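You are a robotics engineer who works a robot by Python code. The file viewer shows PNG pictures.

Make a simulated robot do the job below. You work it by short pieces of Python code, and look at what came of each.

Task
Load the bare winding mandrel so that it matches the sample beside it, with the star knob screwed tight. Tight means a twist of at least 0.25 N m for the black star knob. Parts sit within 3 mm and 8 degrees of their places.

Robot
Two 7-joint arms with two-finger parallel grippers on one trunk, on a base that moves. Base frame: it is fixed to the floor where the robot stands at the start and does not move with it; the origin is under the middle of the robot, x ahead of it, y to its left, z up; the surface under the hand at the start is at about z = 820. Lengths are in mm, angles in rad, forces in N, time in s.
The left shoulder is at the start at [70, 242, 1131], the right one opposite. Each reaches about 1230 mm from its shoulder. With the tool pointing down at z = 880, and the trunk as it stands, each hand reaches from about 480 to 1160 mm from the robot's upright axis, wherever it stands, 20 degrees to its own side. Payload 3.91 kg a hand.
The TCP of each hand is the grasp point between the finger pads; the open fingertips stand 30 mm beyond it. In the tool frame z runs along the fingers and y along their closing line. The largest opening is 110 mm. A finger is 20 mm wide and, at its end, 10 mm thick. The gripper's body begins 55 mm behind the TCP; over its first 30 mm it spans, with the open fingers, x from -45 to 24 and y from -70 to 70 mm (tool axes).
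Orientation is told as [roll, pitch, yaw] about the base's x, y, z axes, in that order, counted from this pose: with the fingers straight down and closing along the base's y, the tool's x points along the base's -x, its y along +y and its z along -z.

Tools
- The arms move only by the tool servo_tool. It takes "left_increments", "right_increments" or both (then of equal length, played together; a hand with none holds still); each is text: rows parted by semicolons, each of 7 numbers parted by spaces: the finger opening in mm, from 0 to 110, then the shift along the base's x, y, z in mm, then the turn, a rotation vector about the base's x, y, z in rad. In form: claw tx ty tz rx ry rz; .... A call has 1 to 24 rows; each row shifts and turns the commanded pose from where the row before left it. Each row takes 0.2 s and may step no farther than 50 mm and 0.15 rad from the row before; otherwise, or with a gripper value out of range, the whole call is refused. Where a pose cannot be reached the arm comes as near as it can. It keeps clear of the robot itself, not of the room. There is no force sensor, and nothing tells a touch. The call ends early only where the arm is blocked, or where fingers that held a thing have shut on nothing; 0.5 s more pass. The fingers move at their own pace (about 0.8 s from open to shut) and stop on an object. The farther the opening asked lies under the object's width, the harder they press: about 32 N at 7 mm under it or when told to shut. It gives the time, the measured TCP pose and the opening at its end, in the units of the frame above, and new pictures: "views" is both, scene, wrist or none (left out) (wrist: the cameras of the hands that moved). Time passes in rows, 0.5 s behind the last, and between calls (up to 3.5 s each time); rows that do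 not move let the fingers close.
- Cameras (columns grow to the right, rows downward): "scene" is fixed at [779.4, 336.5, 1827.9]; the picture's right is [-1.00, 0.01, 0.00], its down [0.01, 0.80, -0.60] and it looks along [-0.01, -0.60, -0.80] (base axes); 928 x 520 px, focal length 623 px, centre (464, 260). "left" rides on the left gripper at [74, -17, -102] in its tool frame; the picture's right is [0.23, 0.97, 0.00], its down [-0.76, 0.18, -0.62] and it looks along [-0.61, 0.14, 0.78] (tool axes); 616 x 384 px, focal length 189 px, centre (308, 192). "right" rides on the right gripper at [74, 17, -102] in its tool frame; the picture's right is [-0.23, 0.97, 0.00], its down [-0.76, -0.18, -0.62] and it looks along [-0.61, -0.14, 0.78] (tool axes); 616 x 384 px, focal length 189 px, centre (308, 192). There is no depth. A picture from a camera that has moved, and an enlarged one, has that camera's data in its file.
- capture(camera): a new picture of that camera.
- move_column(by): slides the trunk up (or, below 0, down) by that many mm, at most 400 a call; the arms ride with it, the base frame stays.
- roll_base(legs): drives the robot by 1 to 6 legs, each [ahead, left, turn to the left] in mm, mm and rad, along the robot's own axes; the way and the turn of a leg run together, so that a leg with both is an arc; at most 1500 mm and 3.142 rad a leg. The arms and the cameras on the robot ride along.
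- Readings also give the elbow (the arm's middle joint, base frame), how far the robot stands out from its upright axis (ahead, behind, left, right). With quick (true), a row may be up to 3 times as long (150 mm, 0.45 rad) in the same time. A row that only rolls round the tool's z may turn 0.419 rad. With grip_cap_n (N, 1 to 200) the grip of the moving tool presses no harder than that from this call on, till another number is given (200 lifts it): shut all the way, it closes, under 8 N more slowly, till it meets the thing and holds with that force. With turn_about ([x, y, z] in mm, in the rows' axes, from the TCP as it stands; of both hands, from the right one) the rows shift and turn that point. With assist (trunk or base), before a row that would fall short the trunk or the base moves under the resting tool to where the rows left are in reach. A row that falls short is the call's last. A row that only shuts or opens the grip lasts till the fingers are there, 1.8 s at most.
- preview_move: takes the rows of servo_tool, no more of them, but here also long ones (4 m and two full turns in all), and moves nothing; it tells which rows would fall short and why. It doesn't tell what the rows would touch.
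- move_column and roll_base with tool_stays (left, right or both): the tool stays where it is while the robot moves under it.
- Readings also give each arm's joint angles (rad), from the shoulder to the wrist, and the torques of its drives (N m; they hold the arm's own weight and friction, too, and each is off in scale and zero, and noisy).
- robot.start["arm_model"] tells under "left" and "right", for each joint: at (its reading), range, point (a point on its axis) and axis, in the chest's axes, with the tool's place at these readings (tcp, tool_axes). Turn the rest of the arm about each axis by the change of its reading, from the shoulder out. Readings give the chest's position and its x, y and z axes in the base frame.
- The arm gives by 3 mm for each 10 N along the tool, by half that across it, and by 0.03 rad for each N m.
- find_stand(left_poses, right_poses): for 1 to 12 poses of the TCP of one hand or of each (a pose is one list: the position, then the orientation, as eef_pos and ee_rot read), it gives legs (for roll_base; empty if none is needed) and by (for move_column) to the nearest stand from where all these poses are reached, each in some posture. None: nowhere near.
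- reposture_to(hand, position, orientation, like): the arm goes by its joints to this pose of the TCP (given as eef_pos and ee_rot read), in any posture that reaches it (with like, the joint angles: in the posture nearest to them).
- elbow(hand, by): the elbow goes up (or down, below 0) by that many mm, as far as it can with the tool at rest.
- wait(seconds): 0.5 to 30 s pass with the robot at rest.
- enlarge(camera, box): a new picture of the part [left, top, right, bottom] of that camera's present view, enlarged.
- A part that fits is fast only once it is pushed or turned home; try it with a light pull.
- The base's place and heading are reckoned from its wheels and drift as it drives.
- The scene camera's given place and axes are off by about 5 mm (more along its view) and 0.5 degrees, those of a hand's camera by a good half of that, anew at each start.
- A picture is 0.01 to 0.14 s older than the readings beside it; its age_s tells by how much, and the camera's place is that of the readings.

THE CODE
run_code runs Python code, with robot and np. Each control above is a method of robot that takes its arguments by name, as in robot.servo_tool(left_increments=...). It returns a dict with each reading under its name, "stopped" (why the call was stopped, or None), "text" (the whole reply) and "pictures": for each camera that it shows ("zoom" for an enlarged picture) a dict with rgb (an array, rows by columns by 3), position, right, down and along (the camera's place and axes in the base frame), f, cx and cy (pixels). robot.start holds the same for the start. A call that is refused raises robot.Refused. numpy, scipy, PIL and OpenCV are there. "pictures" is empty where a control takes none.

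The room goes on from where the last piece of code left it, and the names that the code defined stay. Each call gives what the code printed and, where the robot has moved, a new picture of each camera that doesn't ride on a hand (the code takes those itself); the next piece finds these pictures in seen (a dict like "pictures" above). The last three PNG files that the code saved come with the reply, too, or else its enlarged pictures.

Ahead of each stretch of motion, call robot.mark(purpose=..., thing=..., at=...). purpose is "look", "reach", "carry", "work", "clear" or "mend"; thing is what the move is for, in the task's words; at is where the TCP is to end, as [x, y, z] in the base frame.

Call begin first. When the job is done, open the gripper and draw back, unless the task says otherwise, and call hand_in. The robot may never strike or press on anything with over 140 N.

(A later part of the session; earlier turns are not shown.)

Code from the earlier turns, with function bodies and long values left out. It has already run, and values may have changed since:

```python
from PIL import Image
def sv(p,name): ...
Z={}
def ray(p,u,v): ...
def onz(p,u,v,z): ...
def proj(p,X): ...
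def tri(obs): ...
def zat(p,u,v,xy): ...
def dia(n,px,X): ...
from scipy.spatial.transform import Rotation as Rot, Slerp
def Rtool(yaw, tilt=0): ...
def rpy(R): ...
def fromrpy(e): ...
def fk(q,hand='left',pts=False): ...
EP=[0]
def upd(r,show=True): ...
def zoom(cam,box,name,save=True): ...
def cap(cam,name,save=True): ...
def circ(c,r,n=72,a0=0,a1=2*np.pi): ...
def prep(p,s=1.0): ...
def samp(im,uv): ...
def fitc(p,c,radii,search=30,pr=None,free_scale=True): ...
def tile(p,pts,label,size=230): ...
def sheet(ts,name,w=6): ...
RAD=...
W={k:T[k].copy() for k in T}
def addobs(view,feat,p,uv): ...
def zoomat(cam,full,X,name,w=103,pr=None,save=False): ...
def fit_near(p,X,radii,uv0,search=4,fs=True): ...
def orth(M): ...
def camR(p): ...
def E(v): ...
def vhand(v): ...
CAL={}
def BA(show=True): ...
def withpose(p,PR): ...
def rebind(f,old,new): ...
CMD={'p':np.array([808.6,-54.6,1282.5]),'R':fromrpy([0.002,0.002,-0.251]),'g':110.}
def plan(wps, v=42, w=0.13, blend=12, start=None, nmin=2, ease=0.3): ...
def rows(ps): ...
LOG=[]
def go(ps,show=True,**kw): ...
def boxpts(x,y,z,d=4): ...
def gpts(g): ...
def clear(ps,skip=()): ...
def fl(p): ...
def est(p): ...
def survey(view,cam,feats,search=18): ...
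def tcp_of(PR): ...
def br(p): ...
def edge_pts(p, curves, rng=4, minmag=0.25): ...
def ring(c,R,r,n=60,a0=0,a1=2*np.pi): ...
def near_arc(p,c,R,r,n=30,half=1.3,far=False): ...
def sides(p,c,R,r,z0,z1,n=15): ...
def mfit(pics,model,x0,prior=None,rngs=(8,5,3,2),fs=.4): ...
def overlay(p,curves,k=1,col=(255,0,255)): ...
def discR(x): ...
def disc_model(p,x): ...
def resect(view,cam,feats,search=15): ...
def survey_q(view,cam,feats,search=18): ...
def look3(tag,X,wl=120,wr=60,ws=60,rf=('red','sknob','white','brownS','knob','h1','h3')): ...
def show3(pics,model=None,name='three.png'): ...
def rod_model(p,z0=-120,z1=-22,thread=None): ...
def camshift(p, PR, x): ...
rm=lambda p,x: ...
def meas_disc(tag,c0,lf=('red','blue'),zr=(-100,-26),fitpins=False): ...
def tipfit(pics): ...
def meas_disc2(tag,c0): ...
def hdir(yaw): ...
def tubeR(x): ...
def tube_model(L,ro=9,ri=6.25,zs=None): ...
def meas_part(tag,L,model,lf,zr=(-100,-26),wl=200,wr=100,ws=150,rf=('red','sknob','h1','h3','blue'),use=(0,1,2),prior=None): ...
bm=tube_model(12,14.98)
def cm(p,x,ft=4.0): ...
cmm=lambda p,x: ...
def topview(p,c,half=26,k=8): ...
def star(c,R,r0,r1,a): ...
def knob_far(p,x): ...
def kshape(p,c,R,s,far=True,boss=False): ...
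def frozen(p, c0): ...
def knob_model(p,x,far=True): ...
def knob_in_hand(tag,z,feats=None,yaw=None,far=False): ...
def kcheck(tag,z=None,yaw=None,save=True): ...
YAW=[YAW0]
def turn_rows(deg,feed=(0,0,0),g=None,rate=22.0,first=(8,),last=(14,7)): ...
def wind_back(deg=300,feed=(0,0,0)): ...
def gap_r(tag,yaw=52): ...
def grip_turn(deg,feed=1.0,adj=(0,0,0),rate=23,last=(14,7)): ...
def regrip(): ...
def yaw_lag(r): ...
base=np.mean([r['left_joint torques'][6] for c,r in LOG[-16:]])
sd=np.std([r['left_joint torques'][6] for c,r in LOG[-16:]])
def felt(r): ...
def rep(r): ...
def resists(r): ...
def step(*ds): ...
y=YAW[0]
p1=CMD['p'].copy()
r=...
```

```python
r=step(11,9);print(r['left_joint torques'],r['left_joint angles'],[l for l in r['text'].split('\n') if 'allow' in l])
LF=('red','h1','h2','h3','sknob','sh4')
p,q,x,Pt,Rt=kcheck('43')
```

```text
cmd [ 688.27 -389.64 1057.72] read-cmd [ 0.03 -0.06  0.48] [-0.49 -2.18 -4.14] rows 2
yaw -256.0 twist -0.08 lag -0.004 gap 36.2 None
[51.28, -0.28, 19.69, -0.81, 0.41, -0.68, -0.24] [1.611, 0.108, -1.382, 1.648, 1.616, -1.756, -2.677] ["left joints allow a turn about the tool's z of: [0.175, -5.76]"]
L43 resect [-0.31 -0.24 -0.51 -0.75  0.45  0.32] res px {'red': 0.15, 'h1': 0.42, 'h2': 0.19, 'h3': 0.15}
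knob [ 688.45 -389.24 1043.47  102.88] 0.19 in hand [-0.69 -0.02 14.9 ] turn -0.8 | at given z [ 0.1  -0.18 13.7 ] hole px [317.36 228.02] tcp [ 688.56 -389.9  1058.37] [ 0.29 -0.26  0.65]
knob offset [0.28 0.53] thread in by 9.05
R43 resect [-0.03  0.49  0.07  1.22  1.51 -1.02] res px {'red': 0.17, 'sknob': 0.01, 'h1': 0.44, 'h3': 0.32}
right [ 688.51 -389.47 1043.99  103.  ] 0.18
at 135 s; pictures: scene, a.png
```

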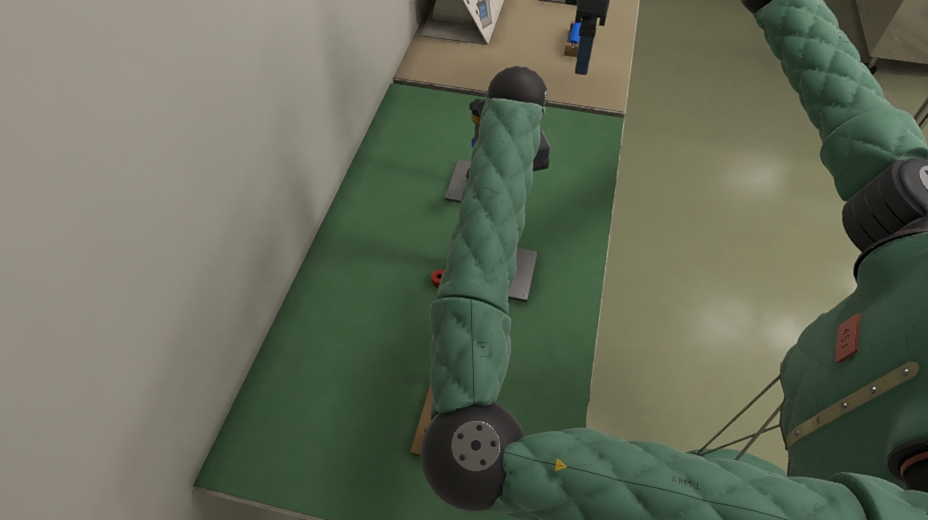

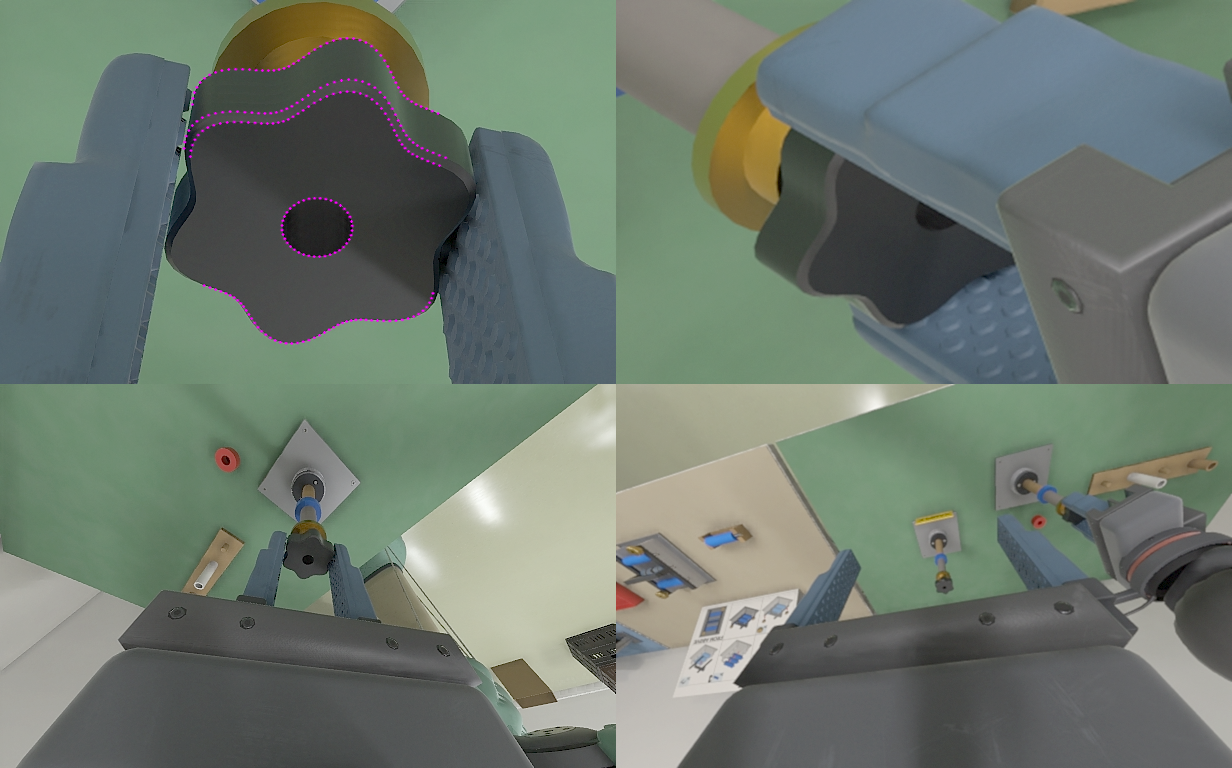

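```python
robot.mark(purpose='work',thing='black star knob: new grip to tighten it',at=fl(CMD['p']))
r=wind_back(299,(0,0.2,-0.6))
p,q,x,Pt,Rt=kcheck('44')
def gap_r(tag,x):
    q=withpose(Z['rk'+tag],CAL['R'+tag]);ax=W['tip'][:2]
    c,e=mfit([q],lambda p,x:cmm(p,np.r_[x,1023.1,0,0])[2:],ax)
    k,e2=mfit([q],lambda p,y:knob_model(p,np.r_[c+y[2]*hdir(129)[:2],y[0],y[1]],False),[x[0]+.7,x[1],0.4],rngs=(5,3,2))
    print(tag,'height over collar %.2f'%(k[0]-21-1023.1),'angle %.1f side %.2f'%(k[1],k[2]),c,round(e,2),round(e2,2))
for t,z in[('35',(1048.5,52)),('37',(1047.7,52)),('38',(1046.5,52)),('39',(1045.4,52)),('41',(1044.5,52)),('44',x[2:4])]: gap_r(t,z)
```

```text
t 138.6 stop None L [689.1, -389.1, 1058.3] [0.006, 0.0, 0.753] gap 52.2 
 q [1.73, 0.122, -1.513, 1.646, 1.728, -1.632, 2.534] 
 tau [51.84, -0.05, 20.31, -3.62, 0.27, 0.05, -0.3] 
 R [555.4, -581.9, 1220.8] [0.002, 0.0, -0.25] chest [105.2, -8.1, 1130.7] elbow [750.5, 113.7, 1217.8]
 cmd [ 688.27 -389.44 1057.12] read-cmd [0.83 0.34 1.18] [4.38 4.1  2.51] rows 15
L44 resect [-0.62 -0.12  0.08 -0.26 -0.22  0.08] res px {'red': 0.17, 'h1': 0.6, 'h2': 0.61, 'h3': 0.19}
knob [ 688.44 -389.62 1043.88   43.16] 0.1 in hand [ 0.64 -0.43 14.61] turn 0.1 | at given z [ 1.23 -0.58 13.7 ] hole px [316.32 219.88] tcp [ 688.66 -388.92 1058.49] [0.38 0.52 1.37]
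knob offset [0.27 0.14] thread in by 8.64
R44 resect [-0.62  0.37 -0.06  0.52  0.38  0.19] res px {'red': 0.2, 'sknob': 0.03, 'h1': 0.27, 'h3': 0.07}
right [ 688.06 -389.48 1043.9    43.16] 0.17
35 height over collar 5.64 angle 51.9 side 0.40 [ 688.04 -390.27] 0.1 0.18
37 height over collar 4.57 angle 52.2 side 0.45 [ 687.71 -390.15] 0.15 0.21
38 height over collar 3.57 angle 51.6 side 0.39 [ 688.12 -390.03] 0.18 0.18
39 height over collar 2.45 angle 51.5 side 0.37 [ 687.98 -390.32] 0.11 0.22
41 height over collar 1.44 angle 51.7 side 0.40 [ 688.02 -390.26] 0.15 0.2
44 height over collar 0.59 angle 43.2 side 0.41 [ 687.79 -390.21] 0.2 0.18
at 139 s; pictures: scene, a.png
```

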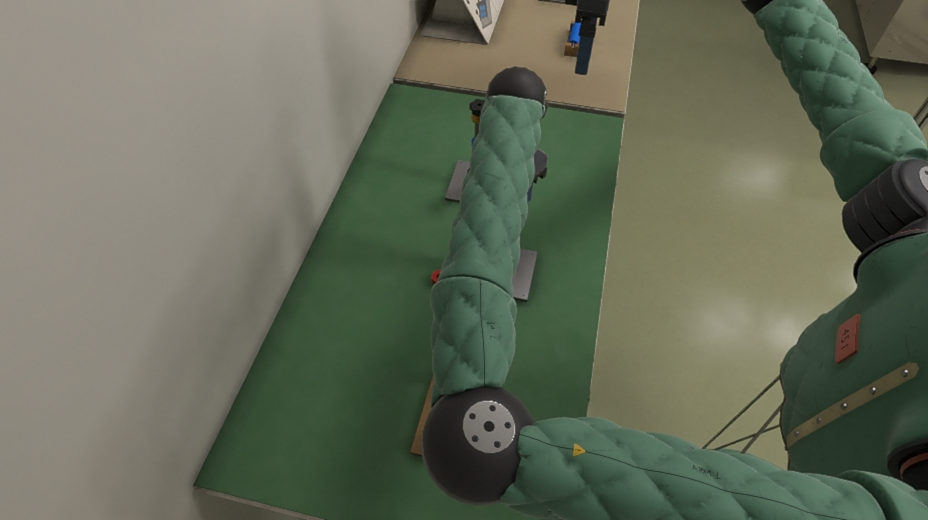

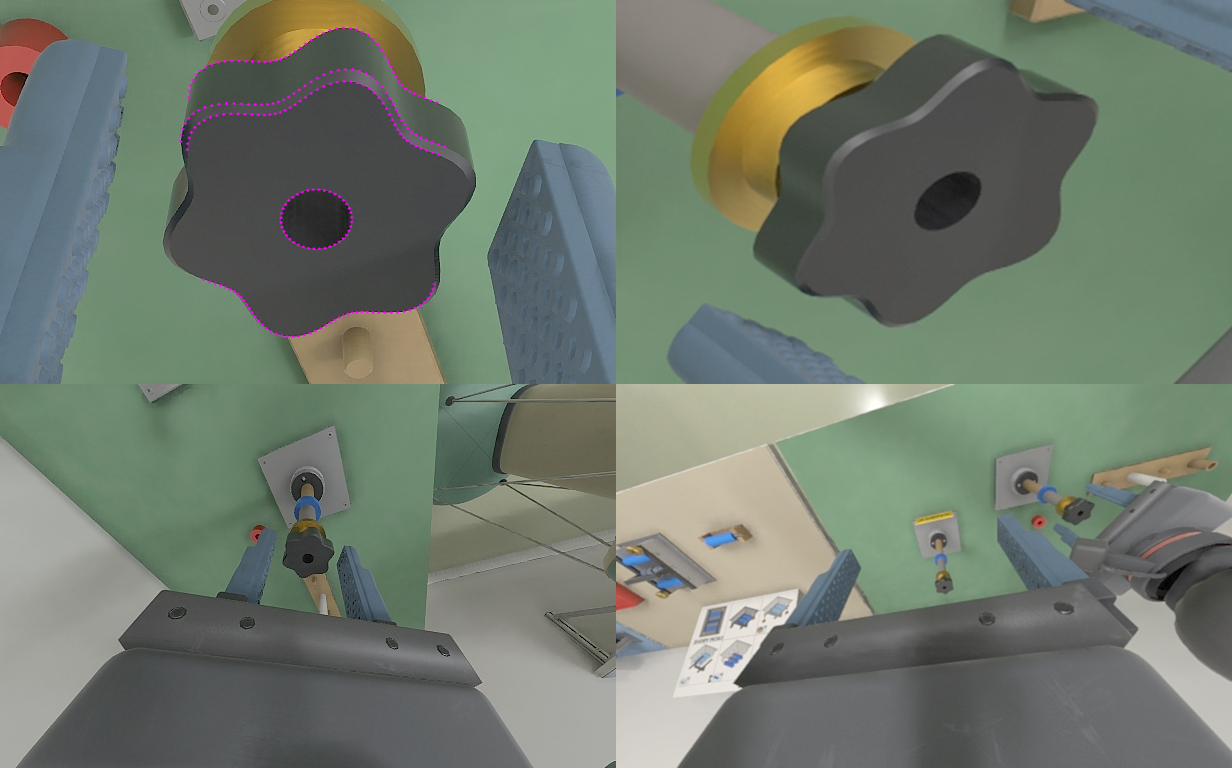

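```python
import io,contextlib
def slip(tag):
    with contextlib.redirect_stdout(io.StringIO()): p,x,Pt,Rt=knob_in_hand(tag,None,None,None)
    s=x[3]-np.degrees(rpy(Rt)[2]);print('   knob behind hand by %.2f deg'%s,Rt.T@(x[:3]-Pt));return s
def resists(r):
    s=slip('s%d'%EP[0]);return bool(r['stopped']) or abs(felt(r))>.22 or yaw_lag(r)>.012 or r['left_finger_gap']>36.9 or s>1
robot.mark(purpose='work',thing='black star knob: screw it tight',at=fl(CMD['p']))
y=YAW[0];p1=CMD['p']+[-0.1,-0.3,0]
r=go([(p1,CMD['R'],43),(p1,CMD['R'],24),(p1,Rtool(y-12,0),24),(p1,Rtool(y-30,0),24)],False);YAW[0]=y-30;rep(r)
while not resists(r) and YAW[0]>-130: r=step(16,14)
p,q,x,Pt,Rt=kcheck('45');print(r['left_joint torques'])
```

```text
cmd [ 688.17 -389.74 1057.12] read-cmd [ 0.43  0.74 -0.22] [3.67 1.88 2.11] rows 4
yaw 13.0 twist 0.01 lag 0.002 gap 36.1 None
   knob behind hand by -0.01 deg [ 0.1   0.02 14.66]
 cmd [ 688.17 -389.74 1057.12] read-cmd [ 0.33  0.64 -0.32] [ 2.87 -0.87  2.71] rows 2
yaw -17.0 twist -0.05 lag 0.003 gap 36.1 None
   knob behind hand by -0.02 deg [ 0.08  0.02 14.69]
 cmd [ 688.17 -389.74 1057.12] read-cmd [ 0.33  0.54 -0.42] [ 4.24 -0.14  4.3 ] rows 2
yaw -47.0 twist -0.08 lag 0.004 gap 36.1 None
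   knob behind hand by -0.02 deg [ 0.08  0.03 14.67]
 cmd [ 688.17 -389.74 1057.12] read-cmd [ 0.13  1.14 -0.22] [ 0.5   2.18 21.9 ] rows 2
yaw -77.0 twist -0.66 lag 0.022 gap 35.6 None
   knob behind hand by -0.72 deg [-0.84  0.03 15.35]
L45 resect [ 0.03 -0.21  0.42 -0.27 -0.8  -0.34] res px {'red': 0.15, 'h2': 0.17, 'h3': 0.04}
knob [ 688.28 -389.93 1042.99  -76.09] 0.09 in hand [-0.71 -0.01 15.15] turn -0.2 | at given z [ 0.24 -0.21 13.7 ] hole px [317.36 227.  ] tcp [ 688.13 -389.26 1058.14] [-0.04  0.47  1.02]
knob offset [ 0.11 -0.16] thread in by 9.54
R45 resect [-0.05  0.49  0.06  1.15  1.43 -1.25] res px {'red': 0.2, 'sknob': 0.02, 'h1': 0.43, 'h3': 0.31}
right [ 689.16 -388.97 1042.86  -74.89] 0.18
[51.75, -0.09, 19.14, -2.66, -0.2, -0.39, -0.82]
at 143 s; pictures: scene, a.png
```

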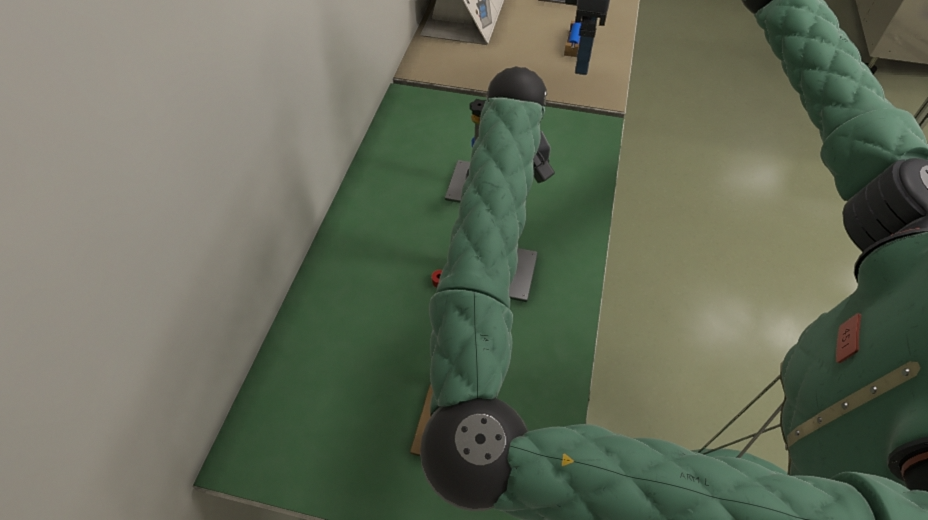

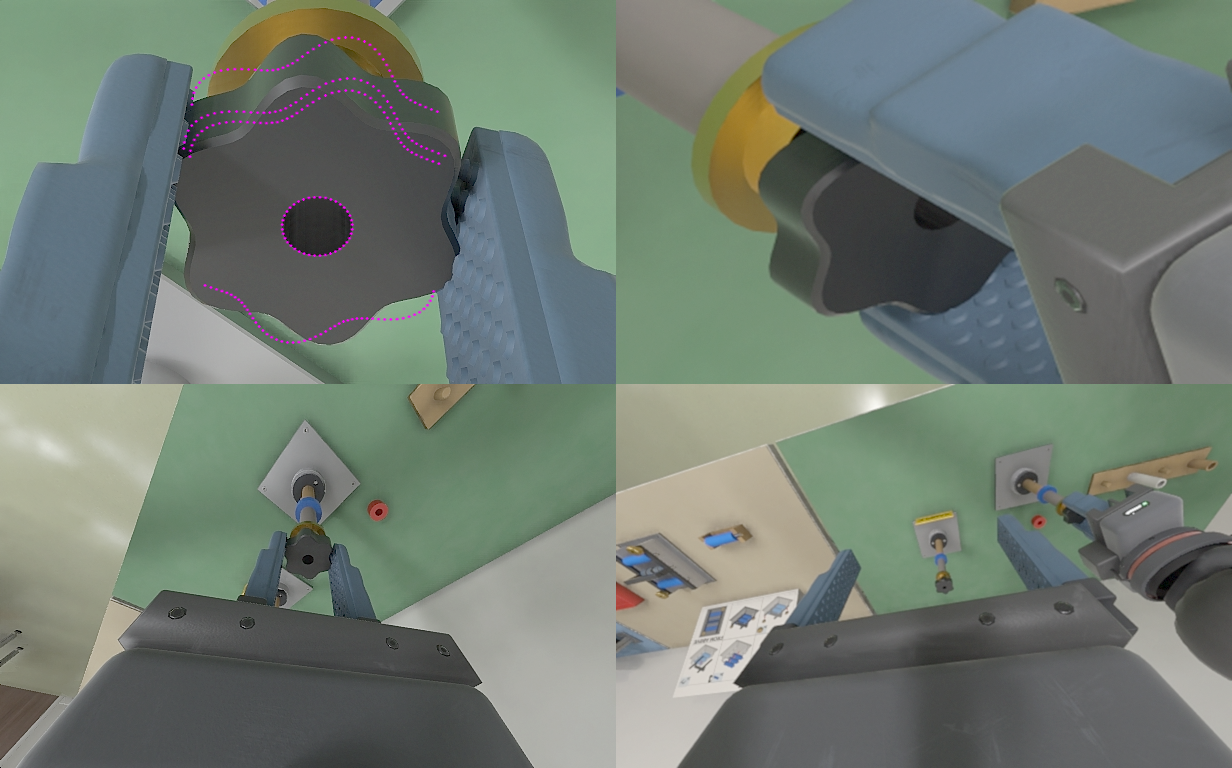

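```python
best=min((mfit([p],lambda p,x:knob_model(p,x,False),np.r_[x[:3],a],rngs=(6,4,3,2)) for a in(-60,-56,-52)),key=lambda t:t[1]);print('knob angle held',best)
p0=CMD['p'].copy();Rr=CMD['R']
pe=np.array([585,-235,1175.])
robot.mark(purpose='clear',thing='black star knob',at=fl(pe))
ps=[(p0,Rr,54)]+plan([(p0+[0,0,58],None,70),(pe,Rtool(-45,0),100)],start=dict(p=p0,R=Rr,g=54),v=36,blend=10,ease=.3)
r=go(ps)
S=withpose(Z['S0'],CAL['S']);ims=[]
for nm,xy in[('work',W['tip'][:2]),('sample',W['sknob'][:2])]:
    p=withpose(zoomat('scene',S,np.r_[xy,1025],'f'+nm,100),CAL['S'])
    c,e=mfit([p],lambda p,x:cmm(p,np.r_[x[0],xy[1],x[1],0,0])[2:],[xy[0],1023.1],rngs=(5,3,2))
    k=zat(p,*fitc(p,np.r_[xy,1044],[4.3],9)[0],xy)
    ang=min((mfit([p],lambda p,a:knob_model(p,np.r_[k,a],True),[a0]) for a0 in(1,5,9)),key=lambda t:t[1]) if nm=='work' else None
    p2=withpose(zoomat('scene',S,np.r_[xy,950],'t',100),CAL['S']);b,e=mfit([p2],lambda p,x:bm(p,np.r_[x[0],xy[1],x[1],0,0]),[xy[0],952.1])
    p3=withpose(zoomat('scene',S,np.r_[xy,860],'t',100),CAL['S']);d,e=mfit([p3],lambda p,x:disc_model(p,np.r_[x[0],xy[1],x[1],0,0,x[2]]),[xy[0],860.1,75.5],rngs=(4,3,2))
    print(nm,'disc',d[1:],'blue',b[1],'collar',c[1],'knob',k[2],ang)
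    ims.append(br(zoomat('scene',S,np.r_[xy,945],'t',210))[:,250:680])
for k in['red','white','brownS']:
    p=withpose(zoomat('scene',S,W[k],'t',100),CAL['S']);print(k,'moved',onz(p,*fitc(p,W[k],RAD[k],9)[0],W[k][2])-W[k])
Image.fromarray(np.hstack(ims)).save('a.png')
cap('left','Lend',False);PR=est(Z['Lend'])
a=zoomat('left',withpose(Z['Lend'],PR),np.r_[W['tip'][:2],960],'t',150);b=zoomat('right',cap('right','t2',False),np.r_[W['tip'][:2],960],'t3',110)
Image.fromarray(np.hstack([br(a),br(b)])).save('b.png')
```

```text
knob angle held (array([ 688.18, -389.74, 1043.31,  -57.32]), 0.11233462354397063)
t 145.8 stop None L [585.3, -233.4, 1176.1] [0.006, -0.003, -0.789] gap 98.3 
 q [1.815, 0.333, -1.321, 2.026, 1.915, -1.759, 1.215] 
 tau [45.12, -1.6, 18.06, -6.84, 0.25, -0.11, -0.21] 
 R [555.6, -582.2, 1220.6] [0.004, 0.0, -0.25] chest [103.5, -7.0, 1130.3] elbow [749.6, 231.8, 1265.6]
 cmd [ 585. -235. 1175.] read-cmd [0.3 1.6 1.1] [ 2.11 -6.37 -3.59] rows 11
work disc [859.98  76.48] blue 951.6052167502571 collar 1023.1760935954244 knob 1043.7783886352256 (array([2.59]), 0.19999919673631844)
sample disc [859.84  75.14] blue 952.1131267156778 collar 1023.3822390258233 knob 1044.45896588274 None
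red moved [-0.02  0.1   0.  ]
white moved [-0.01  0.03  0.  ]
brownS moved [0.   0.01 0.  ]
at 146 s; pictures: scene, a.png, b.png
```

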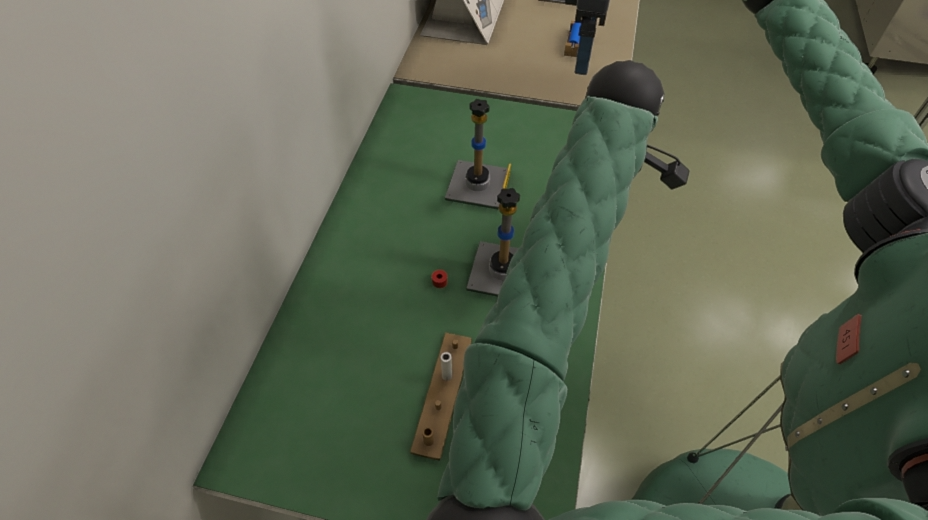

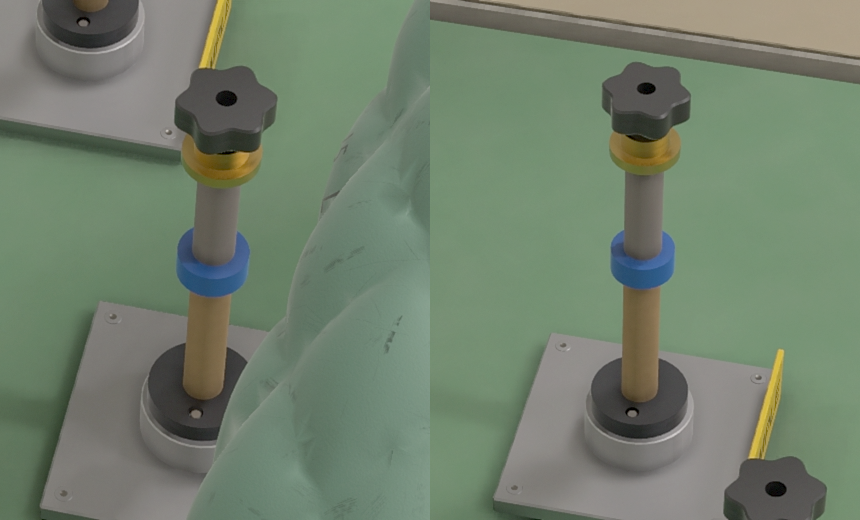

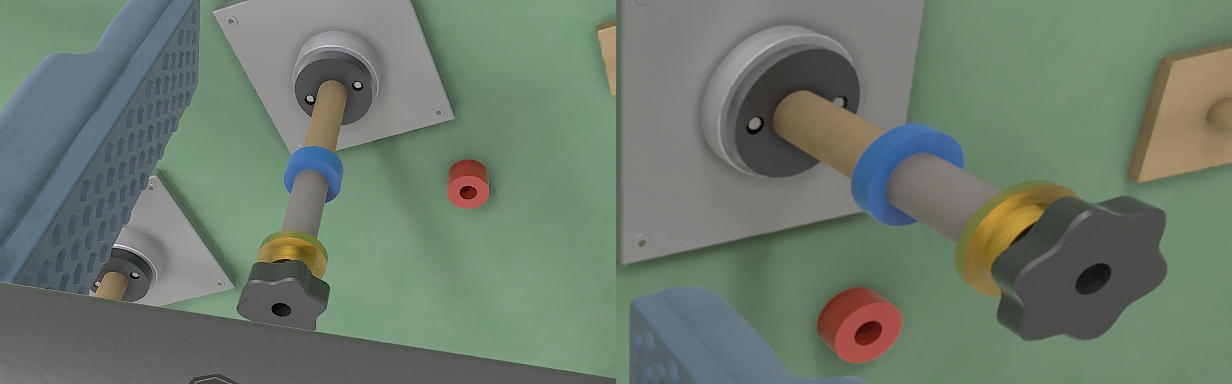

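Request:
hand_in()

```text
Handed in.
```

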